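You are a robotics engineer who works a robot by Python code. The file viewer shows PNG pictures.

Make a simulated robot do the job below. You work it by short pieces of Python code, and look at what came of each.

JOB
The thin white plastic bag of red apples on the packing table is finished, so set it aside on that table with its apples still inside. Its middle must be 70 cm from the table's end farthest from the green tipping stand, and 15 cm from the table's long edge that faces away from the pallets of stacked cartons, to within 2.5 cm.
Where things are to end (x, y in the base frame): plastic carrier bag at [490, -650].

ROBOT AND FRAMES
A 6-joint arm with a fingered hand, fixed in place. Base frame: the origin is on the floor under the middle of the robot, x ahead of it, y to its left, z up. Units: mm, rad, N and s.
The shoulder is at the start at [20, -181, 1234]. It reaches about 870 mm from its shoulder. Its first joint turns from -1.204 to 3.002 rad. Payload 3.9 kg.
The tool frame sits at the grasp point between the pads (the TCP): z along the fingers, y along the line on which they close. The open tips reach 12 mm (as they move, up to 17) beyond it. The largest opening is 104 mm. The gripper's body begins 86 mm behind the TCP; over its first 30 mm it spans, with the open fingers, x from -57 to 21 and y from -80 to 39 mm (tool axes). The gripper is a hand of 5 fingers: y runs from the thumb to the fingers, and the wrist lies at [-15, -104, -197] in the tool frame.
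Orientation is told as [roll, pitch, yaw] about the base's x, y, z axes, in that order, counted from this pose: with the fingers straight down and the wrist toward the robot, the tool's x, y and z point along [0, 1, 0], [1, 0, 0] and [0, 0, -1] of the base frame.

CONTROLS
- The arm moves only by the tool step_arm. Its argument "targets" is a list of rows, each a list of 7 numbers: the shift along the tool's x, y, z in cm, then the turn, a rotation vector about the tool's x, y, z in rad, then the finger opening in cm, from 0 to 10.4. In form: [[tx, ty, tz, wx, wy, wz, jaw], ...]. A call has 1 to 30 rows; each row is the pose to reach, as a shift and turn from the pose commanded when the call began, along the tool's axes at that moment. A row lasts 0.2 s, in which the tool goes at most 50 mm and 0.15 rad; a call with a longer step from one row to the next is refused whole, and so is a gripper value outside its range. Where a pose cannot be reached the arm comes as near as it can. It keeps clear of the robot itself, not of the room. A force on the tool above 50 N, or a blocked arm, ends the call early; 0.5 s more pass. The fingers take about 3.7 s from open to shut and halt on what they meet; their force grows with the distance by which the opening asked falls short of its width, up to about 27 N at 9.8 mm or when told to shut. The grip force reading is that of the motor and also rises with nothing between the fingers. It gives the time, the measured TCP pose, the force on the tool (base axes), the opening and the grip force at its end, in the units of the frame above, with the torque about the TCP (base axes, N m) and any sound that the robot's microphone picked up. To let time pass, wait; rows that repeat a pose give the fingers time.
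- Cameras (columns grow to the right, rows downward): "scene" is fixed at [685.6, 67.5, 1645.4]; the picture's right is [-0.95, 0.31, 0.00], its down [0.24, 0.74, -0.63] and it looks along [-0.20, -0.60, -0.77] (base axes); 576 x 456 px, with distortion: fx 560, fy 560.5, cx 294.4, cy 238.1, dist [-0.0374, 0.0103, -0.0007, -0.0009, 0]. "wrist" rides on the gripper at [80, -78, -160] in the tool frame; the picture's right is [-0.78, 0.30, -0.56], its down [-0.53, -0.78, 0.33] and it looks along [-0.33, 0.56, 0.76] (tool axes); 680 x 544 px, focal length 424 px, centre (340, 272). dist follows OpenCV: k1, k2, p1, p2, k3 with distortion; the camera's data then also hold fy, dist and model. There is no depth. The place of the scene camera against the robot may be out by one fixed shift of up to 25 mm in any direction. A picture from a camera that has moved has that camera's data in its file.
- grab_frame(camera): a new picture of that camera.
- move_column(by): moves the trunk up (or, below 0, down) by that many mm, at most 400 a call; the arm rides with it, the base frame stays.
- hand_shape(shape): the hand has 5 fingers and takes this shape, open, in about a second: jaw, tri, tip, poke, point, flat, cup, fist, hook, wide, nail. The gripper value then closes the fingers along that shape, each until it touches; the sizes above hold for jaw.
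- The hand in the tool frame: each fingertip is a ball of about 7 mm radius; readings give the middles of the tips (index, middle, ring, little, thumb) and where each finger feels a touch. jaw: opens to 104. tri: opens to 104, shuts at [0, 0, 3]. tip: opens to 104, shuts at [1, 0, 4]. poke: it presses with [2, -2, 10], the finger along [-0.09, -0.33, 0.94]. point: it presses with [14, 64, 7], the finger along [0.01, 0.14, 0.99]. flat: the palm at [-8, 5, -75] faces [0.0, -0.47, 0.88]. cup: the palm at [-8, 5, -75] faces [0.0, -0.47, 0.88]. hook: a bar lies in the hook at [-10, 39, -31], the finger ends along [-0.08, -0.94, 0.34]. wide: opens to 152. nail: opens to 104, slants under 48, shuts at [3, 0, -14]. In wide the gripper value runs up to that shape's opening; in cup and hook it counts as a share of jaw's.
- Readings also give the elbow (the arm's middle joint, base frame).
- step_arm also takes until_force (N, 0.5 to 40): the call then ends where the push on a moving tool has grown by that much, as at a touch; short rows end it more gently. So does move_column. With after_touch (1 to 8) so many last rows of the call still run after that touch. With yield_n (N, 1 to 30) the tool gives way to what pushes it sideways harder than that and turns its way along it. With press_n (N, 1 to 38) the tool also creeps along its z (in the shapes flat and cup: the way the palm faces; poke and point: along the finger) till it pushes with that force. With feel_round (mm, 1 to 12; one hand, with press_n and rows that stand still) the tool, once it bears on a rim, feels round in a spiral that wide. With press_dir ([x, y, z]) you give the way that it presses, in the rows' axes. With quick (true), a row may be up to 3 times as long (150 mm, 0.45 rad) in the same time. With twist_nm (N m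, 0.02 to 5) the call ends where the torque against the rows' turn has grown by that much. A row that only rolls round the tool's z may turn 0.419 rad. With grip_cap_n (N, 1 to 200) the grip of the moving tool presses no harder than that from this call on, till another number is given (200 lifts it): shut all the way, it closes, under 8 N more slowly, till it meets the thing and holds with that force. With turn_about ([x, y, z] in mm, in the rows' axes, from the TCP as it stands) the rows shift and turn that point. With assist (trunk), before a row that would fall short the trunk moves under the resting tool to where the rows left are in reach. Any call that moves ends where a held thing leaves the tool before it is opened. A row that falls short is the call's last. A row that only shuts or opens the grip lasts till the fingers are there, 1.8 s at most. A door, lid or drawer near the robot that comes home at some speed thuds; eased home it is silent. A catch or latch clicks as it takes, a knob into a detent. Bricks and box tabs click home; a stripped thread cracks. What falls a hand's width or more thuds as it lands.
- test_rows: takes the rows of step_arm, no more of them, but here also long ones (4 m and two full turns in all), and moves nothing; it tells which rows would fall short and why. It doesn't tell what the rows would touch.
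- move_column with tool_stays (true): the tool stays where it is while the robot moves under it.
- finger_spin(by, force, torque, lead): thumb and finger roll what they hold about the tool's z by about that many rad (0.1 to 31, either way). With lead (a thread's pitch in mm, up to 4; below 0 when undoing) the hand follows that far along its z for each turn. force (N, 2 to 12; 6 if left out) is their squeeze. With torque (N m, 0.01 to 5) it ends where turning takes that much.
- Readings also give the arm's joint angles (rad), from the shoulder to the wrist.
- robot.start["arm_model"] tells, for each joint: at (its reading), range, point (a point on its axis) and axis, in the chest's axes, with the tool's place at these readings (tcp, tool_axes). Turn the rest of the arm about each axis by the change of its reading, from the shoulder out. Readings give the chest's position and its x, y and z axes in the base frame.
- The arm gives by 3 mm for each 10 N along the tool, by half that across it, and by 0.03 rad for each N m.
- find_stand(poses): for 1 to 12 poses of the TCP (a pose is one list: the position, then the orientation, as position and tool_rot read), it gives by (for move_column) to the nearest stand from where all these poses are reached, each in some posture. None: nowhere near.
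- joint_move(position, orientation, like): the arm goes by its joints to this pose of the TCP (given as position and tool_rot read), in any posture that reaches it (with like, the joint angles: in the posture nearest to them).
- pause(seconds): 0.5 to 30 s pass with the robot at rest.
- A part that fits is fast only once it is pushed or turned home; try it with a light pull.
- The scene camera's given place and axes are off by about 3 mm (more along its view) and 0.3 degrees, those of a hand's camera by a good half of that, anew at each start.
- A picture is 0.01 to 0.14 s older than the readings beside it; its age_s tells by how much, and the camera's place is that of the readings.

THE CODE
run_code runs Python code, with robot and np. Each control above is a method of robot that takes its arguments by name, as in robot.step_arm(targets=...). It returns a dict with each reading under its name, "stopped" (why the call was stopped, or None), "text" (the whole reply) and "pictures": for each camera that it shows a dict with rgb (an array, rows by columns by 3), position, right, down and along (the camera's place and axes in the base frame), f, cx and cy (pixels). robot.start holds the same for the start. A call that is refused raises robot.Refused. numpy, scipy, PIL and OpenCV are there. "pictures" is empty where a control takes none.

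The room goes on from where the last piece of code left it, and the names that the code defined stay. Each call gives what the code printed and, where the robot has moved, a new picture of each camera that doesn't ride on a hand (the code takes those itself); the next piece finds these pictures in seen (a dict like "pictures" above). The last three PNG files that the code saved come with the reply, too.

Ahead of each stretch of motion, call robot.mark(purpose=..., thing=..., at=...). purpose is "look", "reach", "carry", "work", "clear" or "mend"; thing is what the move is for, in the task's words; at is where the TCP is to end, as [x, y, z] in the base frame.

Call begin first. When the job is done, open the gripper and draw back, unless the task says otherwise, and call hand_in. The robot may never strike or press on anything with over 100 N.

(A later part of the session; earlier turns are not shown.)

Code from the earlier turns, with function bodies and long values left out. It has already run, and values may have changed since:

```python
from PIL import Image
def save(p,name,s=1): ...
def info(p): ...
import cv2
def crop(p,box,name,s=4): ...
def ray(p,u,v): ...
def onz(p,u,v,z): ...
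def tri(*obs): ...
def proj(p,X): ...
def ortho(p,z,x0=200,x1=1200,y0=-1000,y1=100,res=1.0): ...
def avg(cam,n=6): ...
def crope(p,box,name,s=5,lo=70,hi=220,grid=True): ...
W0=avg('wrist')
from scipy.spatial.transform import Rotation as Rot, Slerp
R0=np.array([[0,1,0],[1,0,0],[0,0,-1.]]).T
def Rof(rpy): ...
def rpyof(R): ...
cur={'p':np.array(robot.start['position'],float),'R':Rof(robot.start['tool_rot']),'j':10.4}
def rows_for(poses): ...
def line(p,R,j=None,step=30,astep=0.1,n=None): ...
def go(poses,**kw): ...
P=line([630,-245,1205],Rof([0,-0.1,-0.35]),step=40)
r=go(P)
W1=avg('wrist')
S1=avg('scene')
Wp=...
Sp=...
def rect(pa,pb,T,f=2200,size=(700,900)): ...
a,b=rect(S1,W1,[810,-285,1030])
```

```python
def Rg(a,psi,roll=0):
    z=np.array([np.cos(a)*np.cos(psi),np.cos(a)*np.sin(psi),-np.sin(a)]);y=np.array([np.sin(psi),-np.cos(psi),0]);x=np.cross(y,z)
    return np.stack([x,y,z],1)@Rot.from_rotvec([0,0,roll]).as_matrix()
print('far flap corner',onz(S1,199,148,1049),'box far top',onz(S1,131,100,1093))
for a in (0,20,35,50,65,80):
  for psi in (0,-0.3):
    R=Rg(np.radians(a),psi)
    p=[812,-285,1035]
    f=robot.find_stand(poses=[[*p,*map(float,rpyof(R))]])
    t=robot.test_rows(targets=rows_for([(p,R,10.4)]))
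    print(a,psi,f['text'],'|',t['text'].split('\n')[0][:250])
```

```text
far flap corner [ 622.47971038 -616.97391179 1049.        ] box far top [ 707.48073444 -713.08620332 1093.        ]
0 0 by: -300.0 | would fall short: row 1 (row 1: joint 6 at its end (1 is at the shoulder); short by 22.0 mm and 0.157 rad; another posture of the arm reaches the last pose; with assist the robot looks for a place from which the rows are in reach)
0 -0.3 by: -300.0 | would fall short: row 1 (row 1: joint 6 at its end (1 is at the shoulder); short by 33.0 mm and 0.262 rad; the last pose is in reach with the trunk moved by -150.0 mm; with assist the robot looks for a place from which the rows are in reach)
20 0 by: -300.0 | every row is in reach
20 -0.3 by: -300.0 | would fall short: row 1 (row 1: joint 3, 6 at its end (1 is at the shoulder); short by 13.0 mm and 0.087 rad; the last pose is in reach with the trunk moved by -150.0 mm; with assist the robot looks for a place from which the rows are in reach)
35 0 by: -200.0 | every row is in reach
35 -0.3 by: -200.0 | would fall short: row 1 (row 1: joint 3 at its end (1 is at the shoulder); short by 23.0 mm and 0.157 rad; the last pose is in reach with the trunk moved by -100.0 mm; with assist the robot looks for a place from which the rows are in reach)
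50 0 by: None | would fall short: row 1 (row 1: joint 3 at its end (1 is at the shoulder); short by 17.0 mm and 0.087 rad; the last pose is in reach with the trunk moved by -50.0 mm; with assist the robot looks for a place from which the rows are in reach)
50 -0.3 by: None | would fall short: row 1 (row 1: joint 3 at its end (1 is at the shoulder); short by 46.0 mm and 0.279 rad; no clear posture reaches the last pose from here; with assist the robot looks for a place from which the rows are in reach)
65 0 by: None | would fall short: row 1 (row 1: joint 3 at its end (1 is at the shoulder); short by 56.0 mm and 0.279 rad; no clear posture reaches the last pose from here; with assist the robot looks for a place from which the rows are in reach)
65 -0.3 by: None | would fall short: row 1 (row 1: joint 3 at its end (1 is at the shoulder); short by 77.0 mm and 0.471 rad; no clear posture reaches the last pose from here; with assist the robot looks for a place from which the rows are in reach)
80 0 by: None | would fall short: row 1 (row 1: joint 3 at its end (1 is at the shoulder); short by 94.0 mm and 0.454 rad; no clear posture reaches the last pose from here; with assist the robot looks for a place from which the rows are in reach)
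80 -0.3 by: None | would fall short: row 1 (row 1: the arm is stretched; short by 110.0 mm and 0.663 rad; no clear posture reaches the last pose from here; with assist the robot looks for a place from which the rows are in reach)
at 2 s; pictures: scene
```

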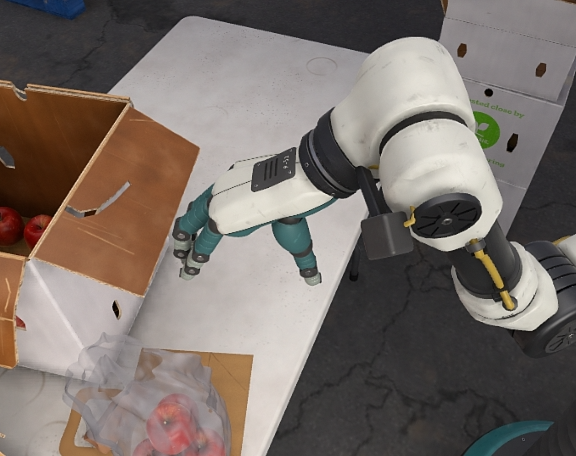

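```python
for n,X in dict(A=(794,-300,1086),B=(794,-267,1093),C=(854,-269,1034),D=(854,-305,1023),E=(807,-250,1025),F=(814,-269,992),F2=(773,-249,1055),J=(759,-288,1000)).items(): print(n,proj(W0,X).round(),proj(W1,X).round(),proj(S1,X).round())
print(tri((W0,394,297),(W1,230,242)),tri((W0,394,297),(W1,230,242),(S1,111,398)))
print('E',tri((W1,222,227),(S1,98,391)),'C',tri((W1,246,190),(S1,62,396)))
print('M',tri((W0,353,275),(W1,187,230)),'I',tri((W0,345,310),(W1,178,287)),'fleck',tri((W0,321,323),(W1,191,293)))
am=robot.start['arm_model']
q0=np.array(am['at']);rng=np.array(am['range']);PT=np.array(am['point']);AX=np.array(am['axis'])
def fk(q,cp,cR):
    R=np.eye(3);t=np.zeros(3);pts=[]
    for i in range(7):
        pts.append(cp+cR@(R@PT[i]+t))
        if i==2: continue
        Ri=Rot.from_rotvec(AX[i]/np.linalg.norm(AX[i])*(q[i]-q0[i])).as_matrix()
        t=R@(PT[i]-Ri@PT[i])+t;R=R@Ri
    return cp+cR@(R@np.array(am['tcp'])+t),cR@R@np.array(am['tool_axes']).T,np.array(pts)
cp=np.array(r['chest position']);cR=np.array(r['chest axes']).T;qn=np.array(r['joint angles'])
print(fk(qn,cp,cR)[0],r['position'])
from scipy.optimize import least_squares
idx=[0,1,3,4,5,6]
def ik(p,R,qs,cp,cR):
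    def f(x):
        q=np.zeros(7);q[idx]=x;P,RR,_=fk(q,cp,cR)
        return np.r_[P-p,200*Rot.from_matrix(R.T@RR).as_rotvec()]
    s=least_squares(f,np.clip(qs[idx],rng[idx,0]+1e-3,rng[idx,1]-1e-3),bounds=(rng[idx,0],rng[idx,1]))
    q=np.zeros(7);q[idx]=s.x;return q,np.linalg.norm(s.fun)
np.set_printoptions(suppress=True,precision=2,linewidth=160)
for dz in (0,-100,-200):
  for a in (15,25,35):
    for psi in (0,0.2):
        q,e=ik(np.array([815,-285,1035]),Rg(np.radians(a),psi),qn,cp+[0,0,dz],cR)
        pts=fk(q,cp+[0,0,dz],cR)[2]
        print(dz,a,psi,q,round(e,1),pts[3].round(),pts[5].round())
```

```text
A [462. 299.] [302. 222.] [104. 334.]
B [446. 281.] [273. 206.] [105. 356.]
C [418. 258.] [249. 189.] [ 66. 392.]
D [433. 277.] [275. 207.] [ 67. 369.]
E [394. 283.] [223. 226.] [111. 399.]
F [389. 295.] [229. 242.] [110. 397.]
F2 [404. 299.] [232. 242.] [135. 380.]
J [394. 339.] [246. 291.] [151. 368.]
(array([ 798. , -261.7, 1015.6]), [0.4, 0.4]) (array([ 811.7, -269.4,  996.6]), [4.1, 0.7, 3.5])
E (array([ 819.3, -261.1, 1014.2]), [8.6, 8.6]) C (array([ 861.9, -271.2, 1023.3]), [0.7, 0.7])
M (array([ 849.4, -239.6,  936.8]), [0.4, 0.4]) I (array([ 763.9, -227.7,  976.3]), [5.8, 5.8]) fleck (array([ 876.8, -313.7,  724.1]), [1.1, 1.1])
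[ 628.83757351 -241.94311572 1207.69358517] [630.7, -243.1, 1204.9]
0 15 0 [ 1.04 -0.02  0.    0.43 -1.42 -0.67  2.94] 0.0 [ 316. -176. 1082.] [ 621. -180. 1072.]
0 15 0.2 [ 0.95  0.02  0.    0.63 -1.16 -0.47  2.64] 0.0 [ 300. -191. 1055.] [ 604. -221. 1072.]
0 25 0 [ 1.11 -0.04  0.    0.43 -1.17 -0.76  2.61] 0.0 [ 325. -168. 1101.] [ 630. -180. 1105.]
0 25 0.2 [ 1.01 -0.    0.    0.65 -0.87 -0.63  2.24] 0.0 [ 311. -181. 1072.] [ 613. -219. 1105.]
0 35 0 [ 1.24 -0.05  0.    0.27 -1.03 -0.85  2.43] 0.0 [ 340. -164. 1143.] [ 645. -180. 1136.]
0 35 0.2 [ 1.11 -0.02  0.    0.57 -0.75 -0.77  2.04] 0.0 [ 325. -176. 1102.] [ 628. -216. 1136.]
-100 15 0 [ 1.1  -0.05  0.    0.66 -1.13 -0.79  2.53] 0.0 [ 324. -165. 1000.] [ 621. -180. 1072.]
-100 15 0.2 [ 1.03 -0.01  0.    0.84 -0.81 -0.66  2.2 ] 0.0 [ 315. -180.  979.] [ 604. -221. 1072.]
-100 25 0 [ 1.19 -0.06  0.    0.61 -0.97 -0.91  2.3 ] 0.0 [ 335. -161. 1028.] [ 630. -181. 1105.]
-100 25 0.2 [ 1.12 -0.02  0.    0.8  -0.69 -0.82  1.98] 0.0 [ 326. -176. 1004.] [ 613. -219. 1105.]
-100 35 0 [ 1.33 -0.07  0.    0.44 -0.88 -1.01  2.18] 0.0 [ 346. -160. 1072.] [ 645. -181. 1136.]
-100 35 0.2 [ 1.23 -0.03  0.    0.68 -0.64 -0.95  1.85] 0.0 [ 339. -173. 1039.] [ 628. -216. 1136.]
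-200 15 0 [ 1.26 -0.07  0.    0.7  -0.99 -0.9   2.32] 0.0 [ 341. -161.  949.] [ 621. -180. 1072.]
-200 15 0.2 [ 1.2  -0.02  0.    0.88 -0.67 -0.82  2.01] 0.0 [ 336. -176.  929.] [ 604. -221. 1072.]
-200 25 0 [ 1.37 -0.07  0.    0.58 -0.88 -1.01  2.16] 0.0 [ 349. -159.  986.] [ 630. -181. 1105.]
-200 25 0.2 [ 1.3  -0.03  0.    0.79 -0.61 -0.96  1.86] 0.0 [ 345. -174.  961.] [ 613. -219. 1105.]
-200 35 0 [ 1.57 -0.07  0.    0.28 -0.84 -1.06  2.11] 0.0 [ 352. -159. 1049.] [ 645. -181. 1136.]
-200 35 0.2 [ 1.44 -0.03  0.    0.59 -0.59 -1.06  1.77] 0.0 [ 352. -173. 1007.] [ 628. -216. 1136.]
at 2 s; pictures: none, as the robot has not moved
```

```python
def check(poses,qs):
    for p,R,j in poses:
        qs,e=ik(np.array(p,float),R,qs,cp,cR);pts=fk(qs,cp,cR)[2]
        print(np.round(p),qs,round(e,1),'elbow',pts[3].round(),'wrist',pts[5].round())
    return qs
Rgr=Rg(np.radians(25),0.05)
P=line([700,-278,1135],Rgr,j=10.4,step=40,astep=0.14)
qq=check(P[::3]+P[-1:],qn)
check([((812,-285,1040),Rgr,0),((765,-262,1130),Rgr,0),((620,-300,1130),Rg(np.radians(25),-0.05),0),((490,-650,1130),Rg(np.radians(25),-0.45),0),((490,-650,1050),Rg(np.radians(25),-0.45),0)],qq)
t=robot.test_rows(targets=rows_for(P));print(len(P),t['text'])
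if t['text'].startswith('every row'):
    robot.mark(purpose='reach',thing='plastic carrier bag',at=[700,-278,1135])
    r=go(P)
    W2=avg('wrist');S2=avg('scene');info(W2)
    save(W2,'w2.png',2)
```

```text
[ 631. -245. 1204.] [ 1.22 -0.06  0.    1.41 -0.3  -1.87  0.21] 0.0 elbow [ 338. -162. 1137.] wrist [ 508. -217. 1389.]
[ 640. -250. 1195.] [ 1.15 -0.05  0.    1.48 -0.31 -1.79  0.39] 0.0 elbow [ 331. -166. 1115.] wrist [ 500. -223. 1368.]
[ 656. -257. 1179.] [ 1.03 -0.05  0.    1.57 -0.35 -1.63  0.71] 0.0 elbow [ 314. -167. 1078.] wrist [ 489. -224. 1325.]
[ 674. -266. 1161.] [ 0.9  -0.07  0.    1.59 -0.48 -1.42  1.13] 0.0 elbow [ 291. -159. 1043.] wrist [ 488. -214. 1273.]
[ 690. -273. 1145.] [ 0.83 -0.1   0.    1.52 -0.66 -1.24  1.56] 0.0 elbow [ 275. -148. 1023.] wrist [ 498. -196. 1229.]
[ 699. -278. 1136.] [ 0.81 -0.12  0.    1.44 -0.78 -1.17  1.85] 0.0 elbow [ 270. -143. 1018.] wrist [ 509. -184. 1207.]
[ 700. -278. 1135.] [ 0.81 -0.12  0.    1.44 -0.79 -1.16  1.87] 0.0 elbow [ 270. -143. 1018.] wrist [ 510. -183. 1205.]
[ 812 -285 1040] [ 1.06 -0.04  0.    0.55 -1.07 -0.75  2.47] 0.0 elbow [ 318. -170. 1086.] wrist [ 622. -190. 1110.]
[ 765 -262 1130] [ 0.97 -0.12  0.    1.06 -0.87 -1.03  2.06] 0.0 elbow [ 302. -143. 1062.] wrist [ 575. -167. 1200.]
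[ 620 -300 1130] [ 0.64 -0.14  0.    1.74 -0.85 -1.29  1.81] 0.0 elbow [ 232. -137.  981.] wrist [ 440. -186. 1200.]
[ 490 -650 1130] [ 0.25  1.02  0.    1.73 -0.1  -1.42  2.49] 0.0 elbow [  87. -465. 1071.] wrist [ 369. -475. 1200.]
[ 490 -650 1050] [ 0.15  0.91  0.    1.64 -0.24 -1.28  2.59] 0.0 elbow [  73. -443. 1035.] wrist [ 369. -475. 1120.]
17 every row is in reach
fingertips at the last pose, as now bent (base frame): [[707.0, -335.0, 1141.0], [701.0, -336.0, 1125.0], [690.0, -337.0, 1112.0], [667.0, -336.0, 1106.0], [698.0, -218.0, 1136.0]]
time: 6.1
position: [698.9, -276.9, 1135.2]
tool_rot: [1.132, -0.002, -1.523]
ft_force: [-0.1, 0.2, 0.0]
wrist_torque: [-0.02, -0.01, 0.02]
gripper_width: 103.7
finger_force: 0.1
shape: jaw
fingertips: [[6.6, 57.7, 2.8], [-11.1, 58.9, 3.8], [-28.2, 58.6, 0.3], [-42.8, 57.0, -18.5], [-0.6, -59.1, 1.7]]
joint angles: [0.806, -0.126, 0.0, 1.449, -0.796, -1.171, 1.855]
elbow: [268.8, -140.7, 1019.7]
joints allow a turn about the tool's z of: [1.396, -4.363]
trunk travel left (down, up): [-338.0, 119.0]
chest position: [-17.1, -2.5, 1234.7]
chest axes: [[0.9992, 0.0001, -0.0405], [0.0, 1.0, 0.0018], [0.0405, -0.0018, 0.9992]]
{'position': array([ 585.8, -205.3, 1275.8]), 'right': array([-0.82, -0.34, -0.46]), 'down': array([ 0.04,  0.78, -0.63]), 'along': array([ 0.57, -0.53, -0.63]), 'f': 424.2, 'cx': 340.0, 'cy': 272.0, 'age_s': 0.038}
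at 6 s; pictures: scene, w2.png
```

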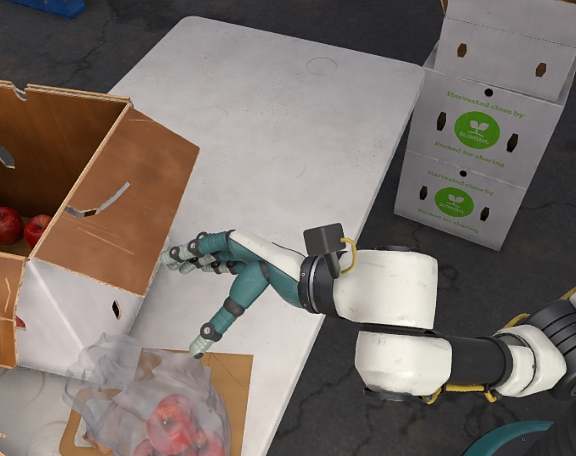

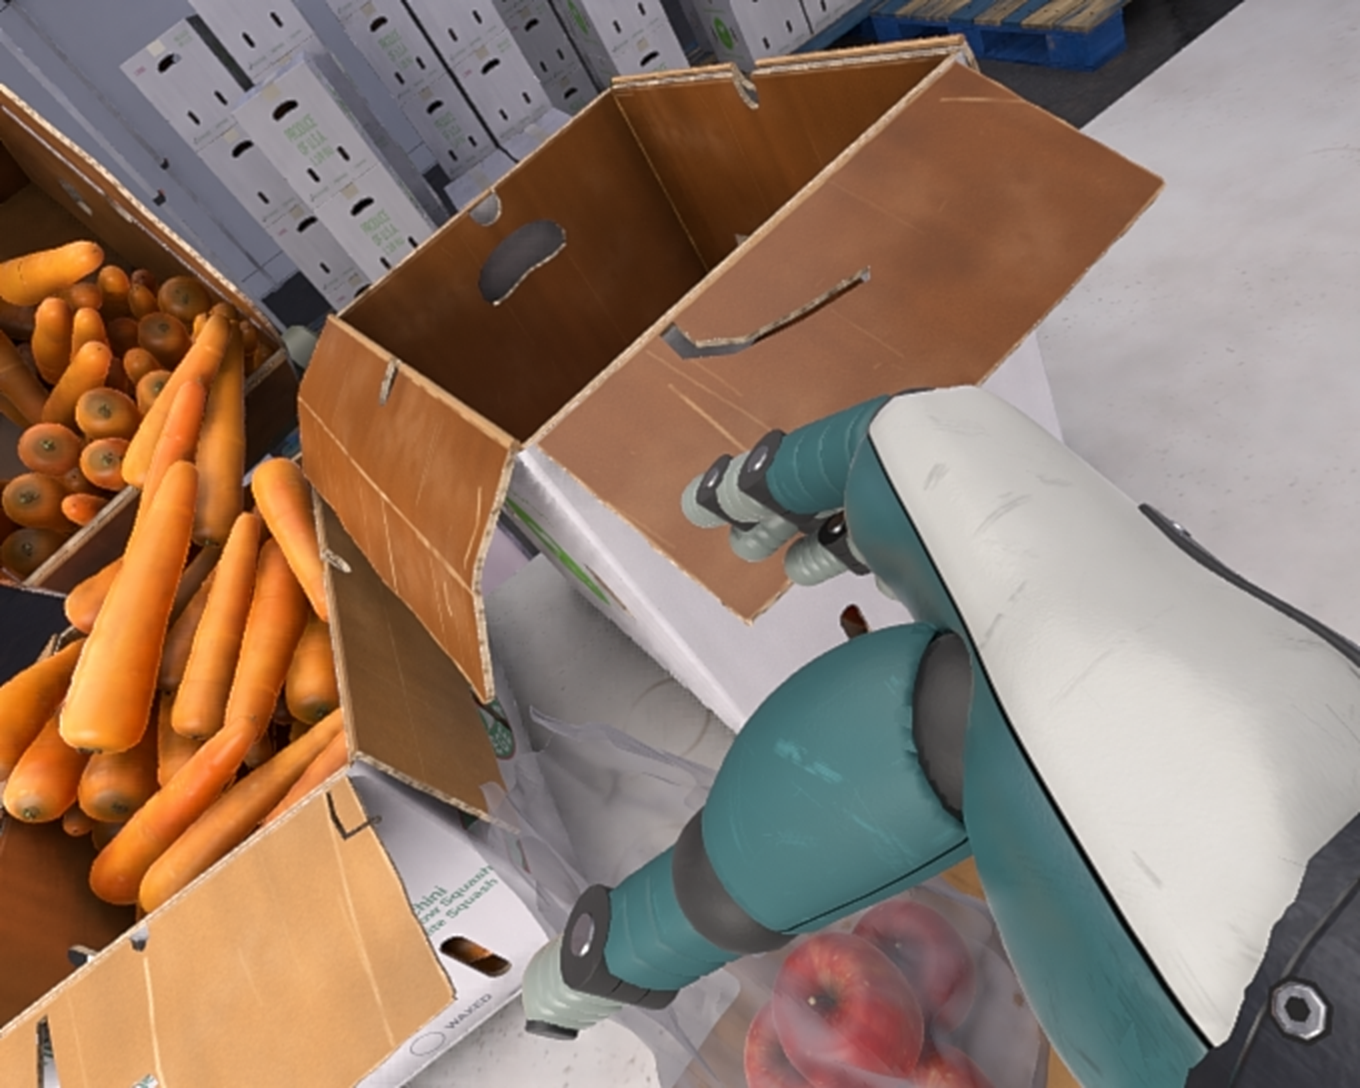

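```python
crope(W2,(220,330,390,500),'a.png',7,80,220)
for n,X in dict(A=(794,-300,1086),B=(794,-267,1093),C=(860,-271,1025),D=(854,-305,1023),E=(807,-250,1025),F=(798,-262,1015),J=(759,-288,1000)).items(): print(n,proj(W2,X).round())
print('flap',tri((S1,144,296),(W1,334,300.5),(W2,374,311)))
print('flap far',tri((S1,199,148),(W2,582,91)))
print('hinge',tri((S1,28,259),(W1,400,198.5),(W2,260,223)))
print('side flap',tri((W1,293,184),(W2,243,351)))
print('A',tri((S1,103,332),(W1,299,222.5),(W2,265.5,353.5)))
def upright(p,T,size=(560,900),sc=3.2):
    d=np.array(T)-p['position'];d=d/np.linalg.norm(d);x=np.cross(d,[0,0,1.]);x/=np.linalg.norm(x);y=np.cross(d,x)
    U,V=np.meshgrid(np.arange(size[0])-size[0]/2,np.arange(size[1])-size[1]/3)
    uv=proj(p,np.array(T)+(U[...,None]*x+V[...,None]*y)/sc)
    return cv2.remap(np.asarray(p['rgb'],np.float32),uv[0].astype(np.float32),uv[1].astype(np.float32),cv2.INTER_CUBIC)
T=[800,-285,1040]
Image.fromarray(np.hstack([np.clip((upright(p,T)-lo)/(hi-lo)*255,0,255) for p,lo,hi in ((S1,70,200),(W1,80,220),(W2,80,220))]).astype(np.uint8)).save('r.png')
```

```text
A [266. 350.]
B [237. 390.]
C [236. 413.]
D [260. 377.]
E [272. 452.]
F [295. 443.]
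J [359. 426.]
flap (array([ 746. , -359.6, 1050.3]), [2.7, 1.0, 1.9])
flap far (array([ 621.5, -656.2, 1012. ]), [3.5, 3.5])
hinge (array([ 872.1, -427.6, 1092.5]), [3.2, 1.2, 2.0])
side flap (array([ 916.2, -338.3, 1002.1]), [0.3, 0.3])
A (array([ 794. , -299. , 1085.8]), [3.1, 1.5, 1.6])
at 6 s; pictures: a.png, r.png
```

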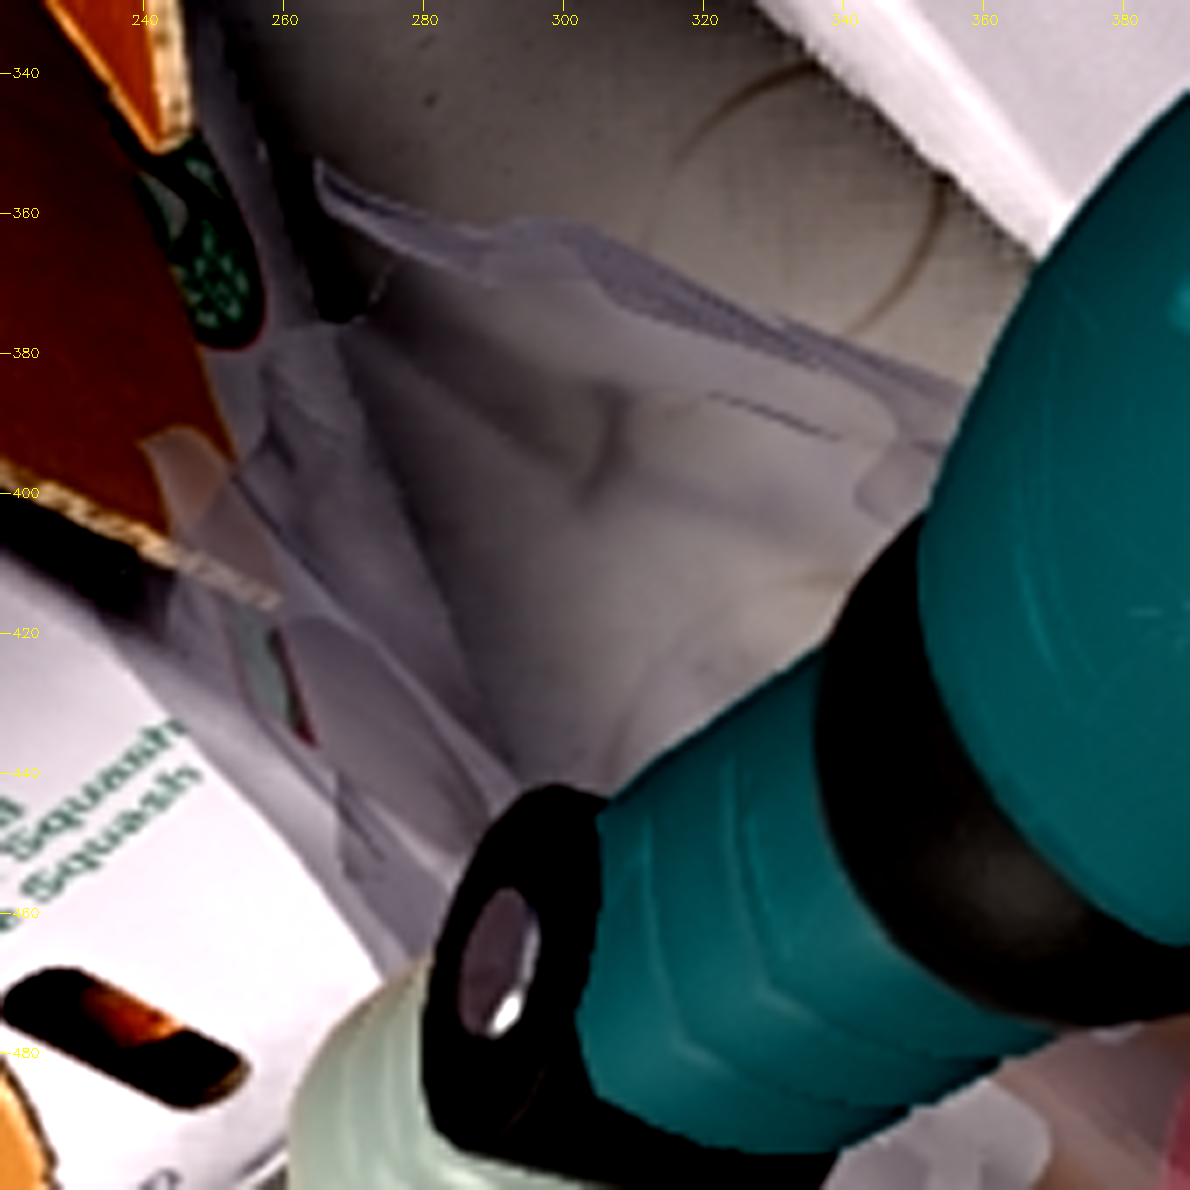

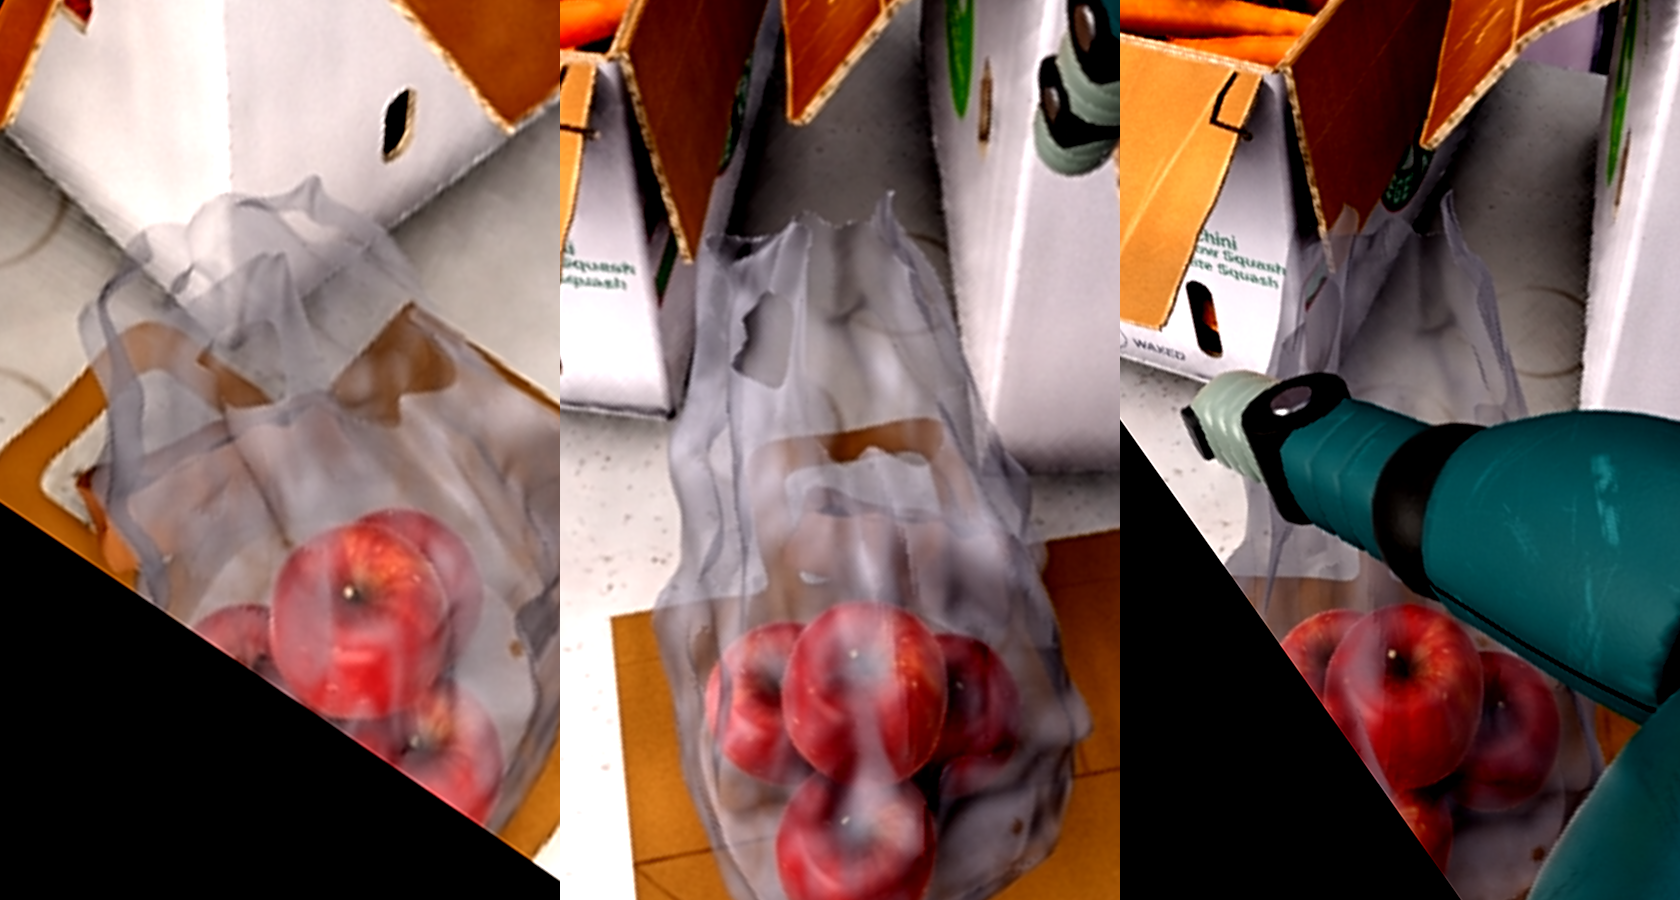

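```python
pm=np.array(r['position']);Rm=Rof(r['tool_rot'])
for t in r['fingertips']: print(proj(S2,pm+Rm@t).round(),proj(W2,pm+Rm@t).round())
for uv in [(235,230),(222,232),(200,235),(185,243),(172,247),(161,254)]:
    o,d=ray(S2,*uv);o=Rm.T@(o-pm);d=Rm.T@d
    print(uv,(o+d*(14-o[0])/d[0]).round())
print('B',tri((S1,105,354),(W1,270,207),(W2,246,391)),tri((S1,99,357),(W1,264,207),(W2,240,393)))
print('O',tri((S1,111,372),(W1,248,217),(W2,264,417)))
print('H',tri((W1,262,241),(W2,307,392)))
print('holeA',tri((S1,115,343),(W2,305,368)),tri((S1,99,344),(W2,287,364)),tri((S1,99,344),(W2,305,368)))
print('A shoulder',tri((S1,125,335),(W2,300,361),(W1,291,252)))
print('rimJ',tri((S1,162,359),(W1,247,291)),tri((S1,162,359),(W2,348,392)),tri((W1,247,291),(W2,348,392)))
print('rimN',tri((S1,152,369),(W1,237,277),(W2,342,400)))
print('D',tri((S1,67,369),(W1,275,207),(W2,258,379)))
crope(S2,(140,210,330,370),'a.png',5,0,230)
```

```text
[166. 263.] [354. 251.]
[174. 269.] [378. 268.]
[185. 274.] [405. 283.]
[205. 272.] [449. 289.]
[196. 353.] [284. 494.]
(235, 230) [ 14.  39. -88.]
(222, 232) [ 14.  47. -74.]
(200, 235) [ 14.  60. -49.]
(185, 243) [ 14.  62. -29.]
(172, 247) [ 14.  67. -13.]
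(161, 254) [14. 67.  2.]
B (array([ 795.1, -269.7, 1087.5]), [2.7, 2.9, 2.1]) (array([ 801.6, -268.9, 1082.5]), [4.5, 4.6, 0.1])
O (array([ 796.8, -262.1, 1060.8]), [1.8, 3.9, 2.7])
H (array([ 849.6, -320.8,  962.4]), [0.6, 0.6])
holeA (array([ 790. , -308.4, 1046.7]), [0.5, 0.5]) (array([ 807.8, -310.3, 1048.4]), [1.7, 1.7]) (array([ 811.6, -321.9, 1025.5]), [4.3, 4.3])
A shoulder (array([ 773.3, -300.6, 1070.1]), [0.6, 1.8, 2.4])
rimJ (array([ 740.3, -274.9, 1036.6]), [1.2, 1.2]) (array([ 743.2, -285.5, 1041.6]), [10.8, 10.8]) (array([ 741.4, -283.3, 1043.9]), [12.0, 12.0])
rimN (array([ 758. , -279.4, 1025.3]), [5.9, 10.7, 16.1])
D (array([ 853.1, -303.5, 1025.2]), [0.9, 0.9, 1.1])
at 6 s; pictures: a.png
```

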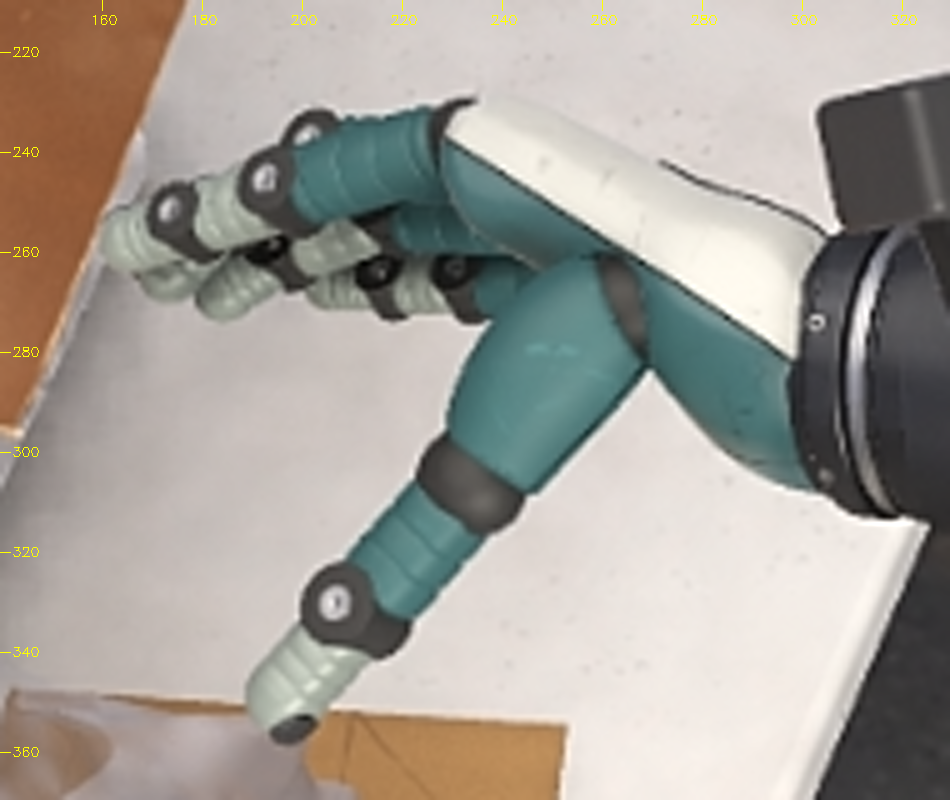

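```python
Rgr=Rg(np.radians(25),-0.1)
G=np.array([800,-280,1038.])
P=line(G,Rgr,j=9.8,step=22,astep=0.1)
t=robot.test_rows(targets=rows_for(P));print(len(P),t['text'])
check(P[-1:],np.array(r['joint angles']))
if t['text'].startswith('every row'):
    robot.mark(purpose='reach',thing='plastic carrier bag',at=G.tolist())
    r=go(P)
    W3=avg('wrist');S3=avg('scene')
    save(W3,'w3.png',2);crope(S3,(40,280,280,456),'a.png',5,30,220)
```

```text
10 every row is in reach
fingertips at the last pose, as now bent (base frame): [[799.0, -338.0, 1044.0], [792.0, -338.0, 1028.0], [781.0, -337.0, 1015.0], [758.0, -333.0, 1009.0], [807.0, -221.0, 1039.0]]
[ 800. -280. 1038.] [ 1.09 -0.08  0.    0.47 -1.2  -0.89  2.64] 0.0 elbow [ 321. -156. 1095.] wrist [ 626. -158. 1108.]
time: 8.7
position: [800.5, -280.1, 1039.4]
tool_rot: [1.13, -0.002, -1.668]
ft_force: [-0.1, -0.4, 0.5]
wrist_torque: [0.01, 0.02, 0.01]
gripper_width: 96.3
finger_force: 0.1
shape: jaw
fingertips: [[6.7, 55.9, 4.3], [-10.3, 56.4, 3.6], [-26.9, 55.5, 0.1], [-42.5, 54.8, -18.9], [0.2, -57.1, 2.4]]
joint angles: [1.077, -0.086, 0.0, 0.513, -1.189, -0.908, 2.606]
elbow: [322.1, -152.2, 1092.7]
joints allow a turn about the tool's z of: [0.698, -1.222]
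trunk travel left (down, up): [-338.0, 119.0]
chest position: [-16.5, -2.6, 1234.7]
chest axes: [[0.9992, 0.0001, -0.0409], [0.0, 1.0, 0.0018], [0.0409, -0.0018, 0.9992]]
at 9 s; pictures: scene, w3.png, a.png
```

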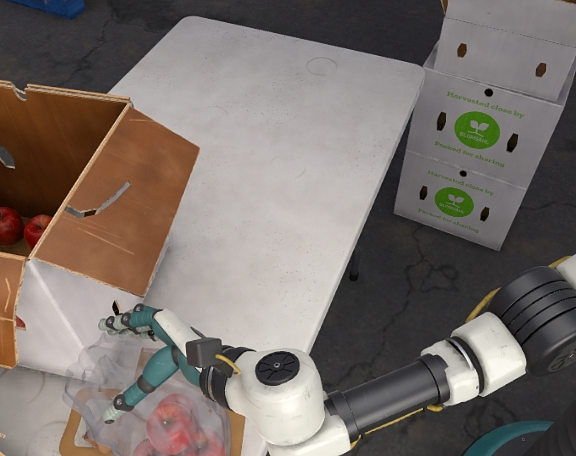

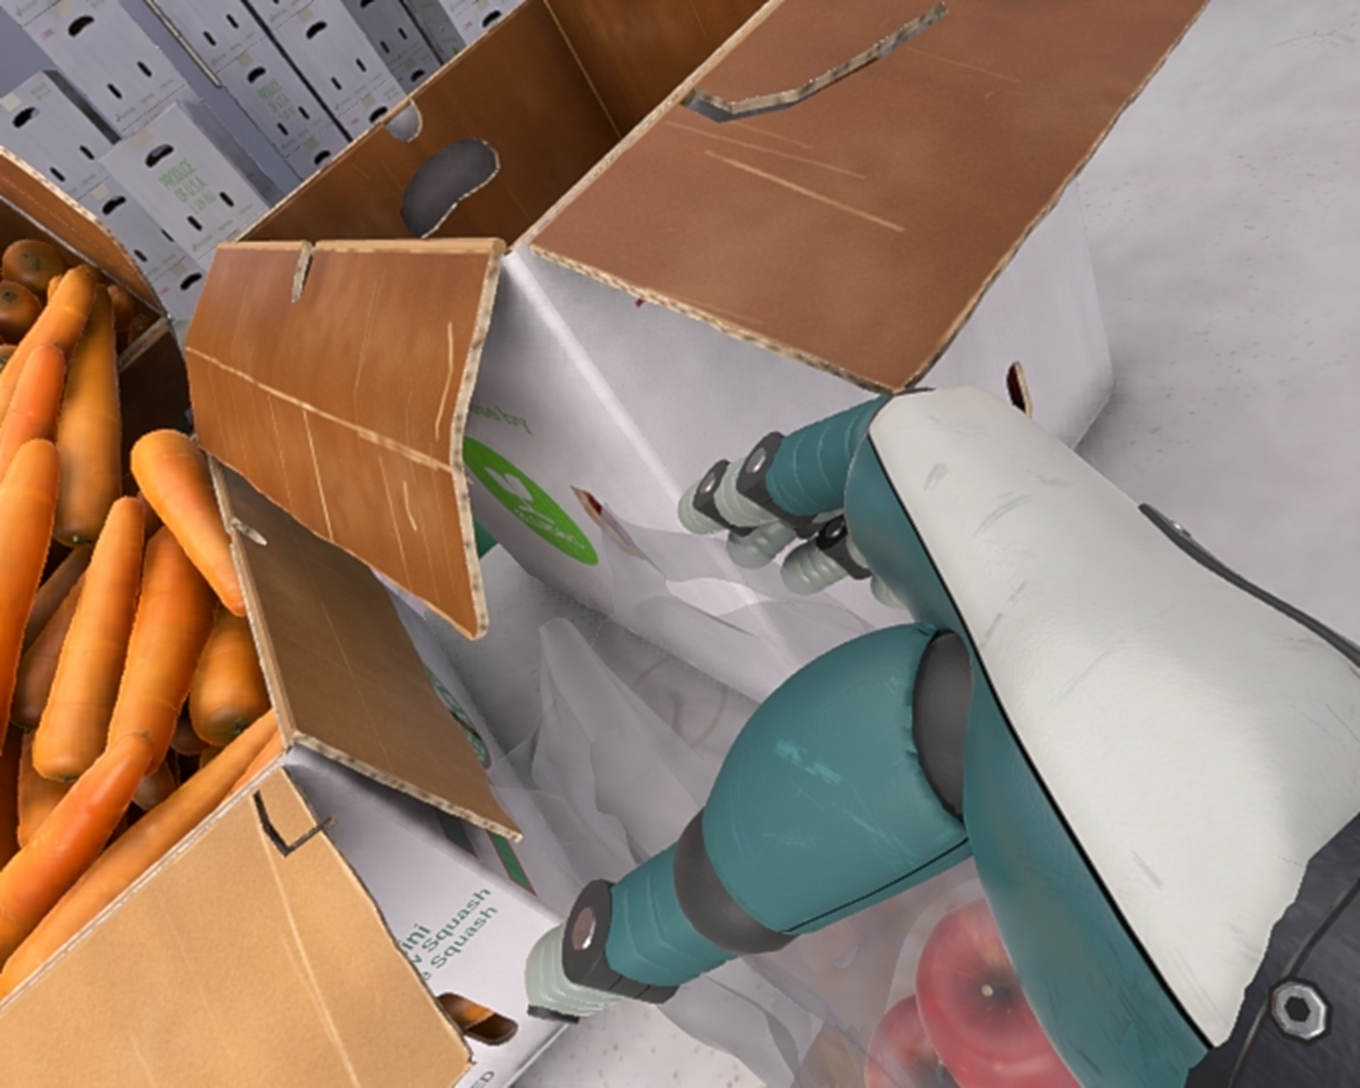

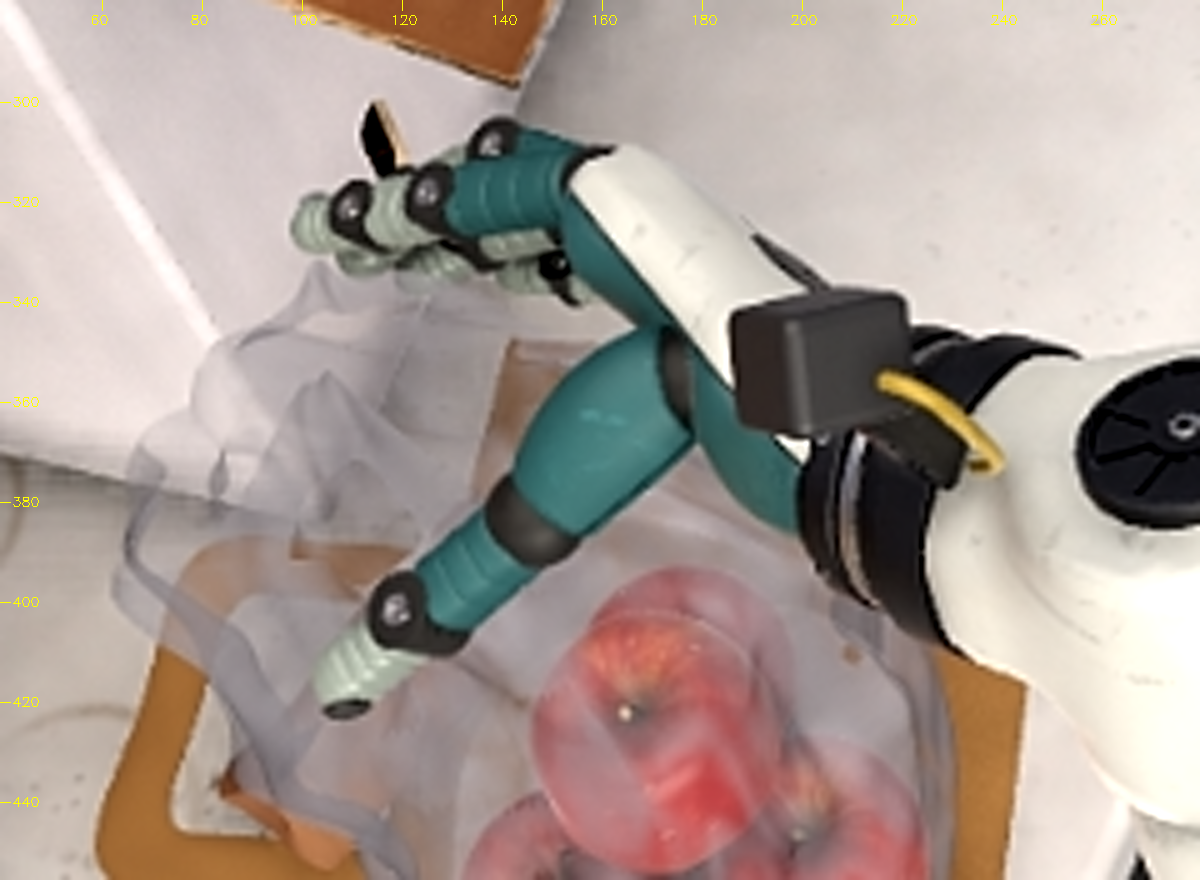

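```python
r=go([(G,Rgr,0.0)]*2)
W4=avg('wrist');S4=avg('scene')
save(W4,'w4.png',2);crope(S4,(40,280,280,456),'a.png',5,30,220)
```

```text
time: 13.2
position: [800.0, -279.7, 1039.8]
tool_rot: [1.13, -0.002, -1.668]
ft_force: [0.1, -0.1, -0.4]
mean force: [0.02, 0.0, -0.1]
wrist_torque: [0.01, 0.02, -0.03]
gripper_width: 0.1
finger_force: 26.7
shape: jaw
fingertips: [[5.8, -0.9, 2.5], [-11.4, -1.1, 4.1], [-26.9, -0.1, -0.4], [-42.0, 2.3, -12.3], [-3.0, -4.3, 2.3]]
joint angles: [1.075, -0.084, 0.0, 0.518, -1.185, -0.909, 2.601]
elbow: [322.1, -152.2, 1092.7]
joints allow a turn about the tool's z of: [0.698, -1.222]
trunk travel left (down, up): [-338.0, 119.0]
chest position: [-16.4, -2.6, 1234.7]
chest axes: [[0.9992, 0.0001, -0.041], [0.0, 1.0, 0.0019], [0.041, -0.0019, 0.9992]]
at 14 s; pictures: scene, w4.png, a.png
```

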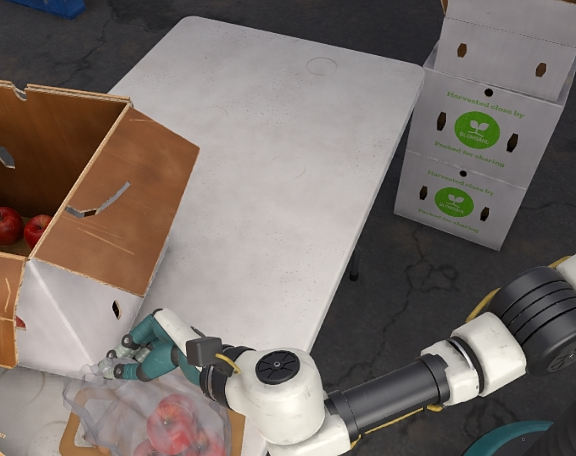

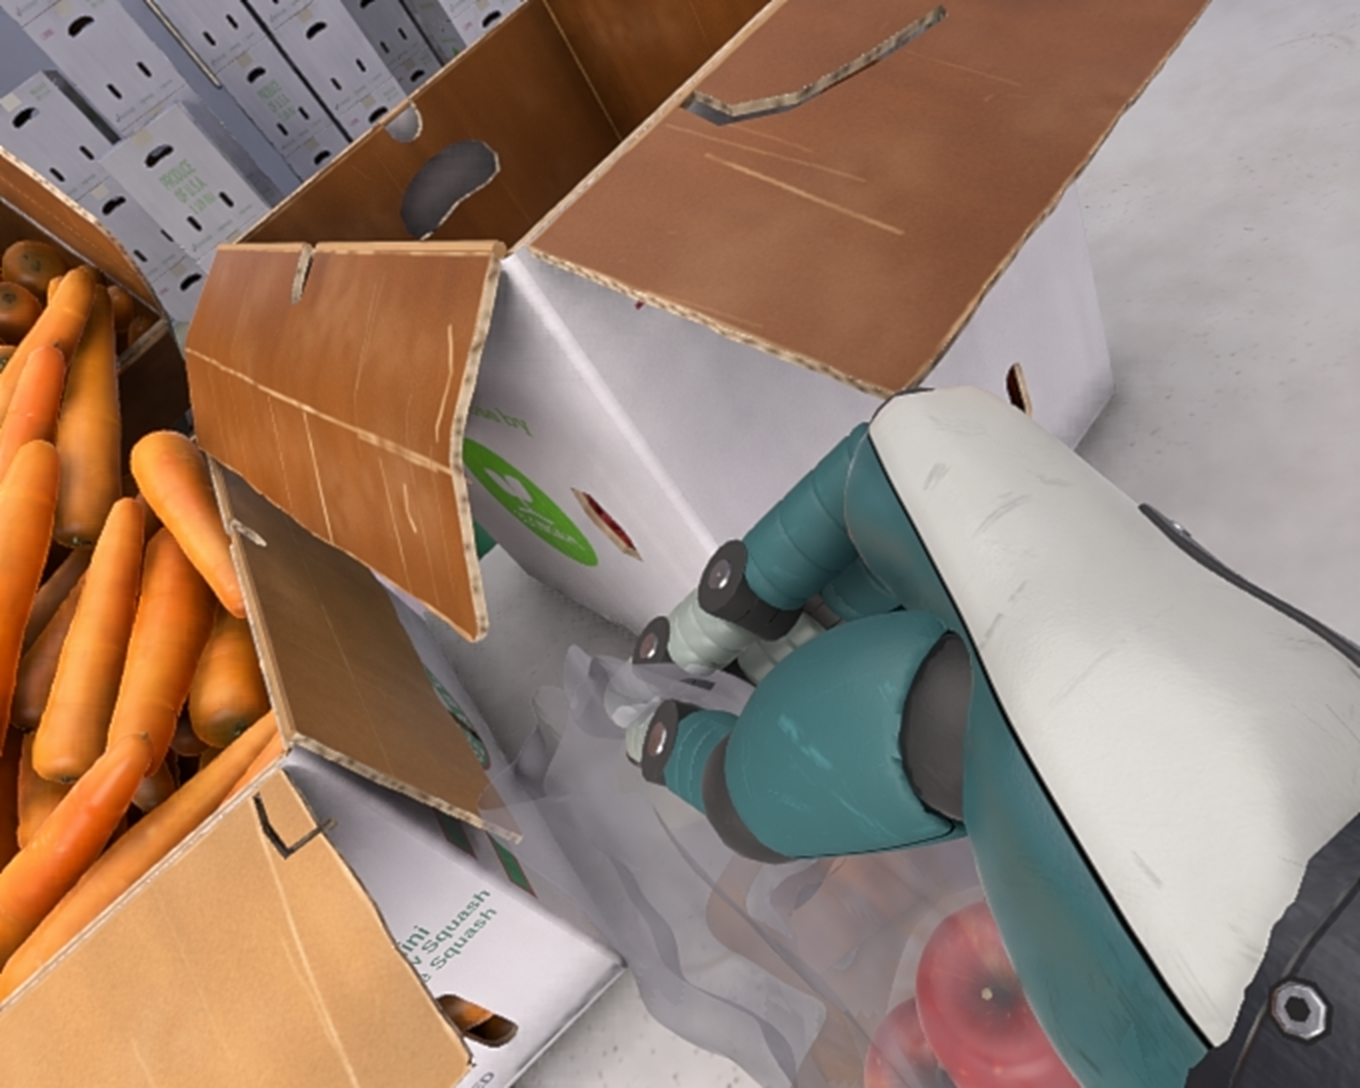

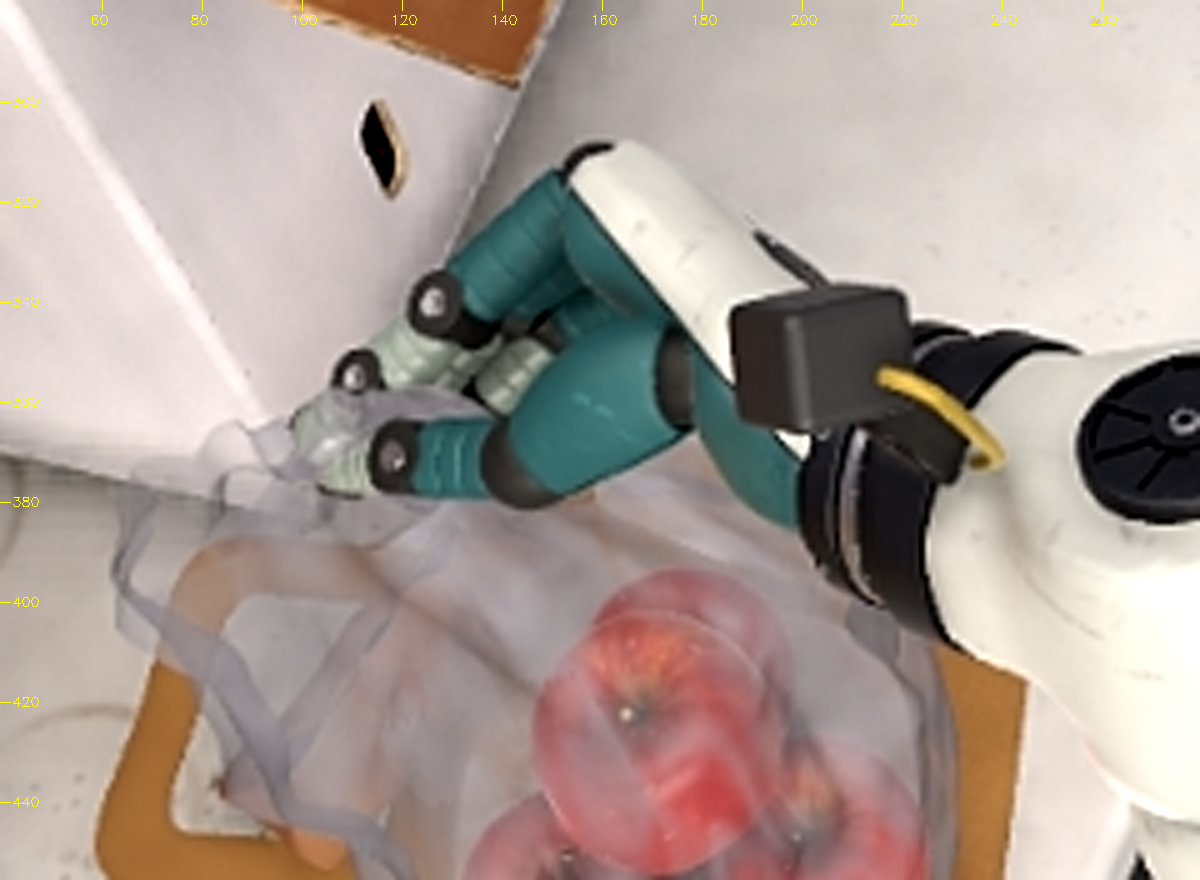

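```python
L=np.array([768,-266,1115.])
robot.mark(purpose='carry',thing='plastic carrier bag',at=L.tolist())
r=go(line(L,Rgr,j=0,step=10))
W5=avg('wrist',3);S5=avg('scene',3)
save(W5,'w5.png',2);crope(S5,(40,240,300,456),'a.png',5,30,220)
```

```text
time: 17.2
position: [767.3, -263.8, 1116.9]
tool_rot: [1.13, -0.004, -1.668]
ft_force: [0.7, 0.1, -5.0]
wrist_torque: [-0.03, -0.09, -0.01]
gripper_width: 0.1
finger_force: 26.9
shape: jaw
fingertips: [[5.8, -0.9, 2.5], [-11.8, -1.0, 4.0], [-26.9, -0.1, -0.4], [-43.8, 2.4, -11.5], [-3.0, -4.3, 2.3]]
joint angles: [1.004, -0.145, 0.0, 0.932, -1.049, -1.094, 2.26]
elbow: [305.6, -133.8, 1075.6]
joints allow a turn about the tool's z of: [1.222, -1.396]
trunk travel left (down, up): [-338.0, 119.0]
chest position: [-15.1, -2.4, 1234.8]
chest axes: [[0.9991, 0.0001, -0.0418], [0.0, 1.0, 0.002], [0.0418, -0.002, 0.9991]]
at 17 s; pictures: scene, w5.png, a.png
```

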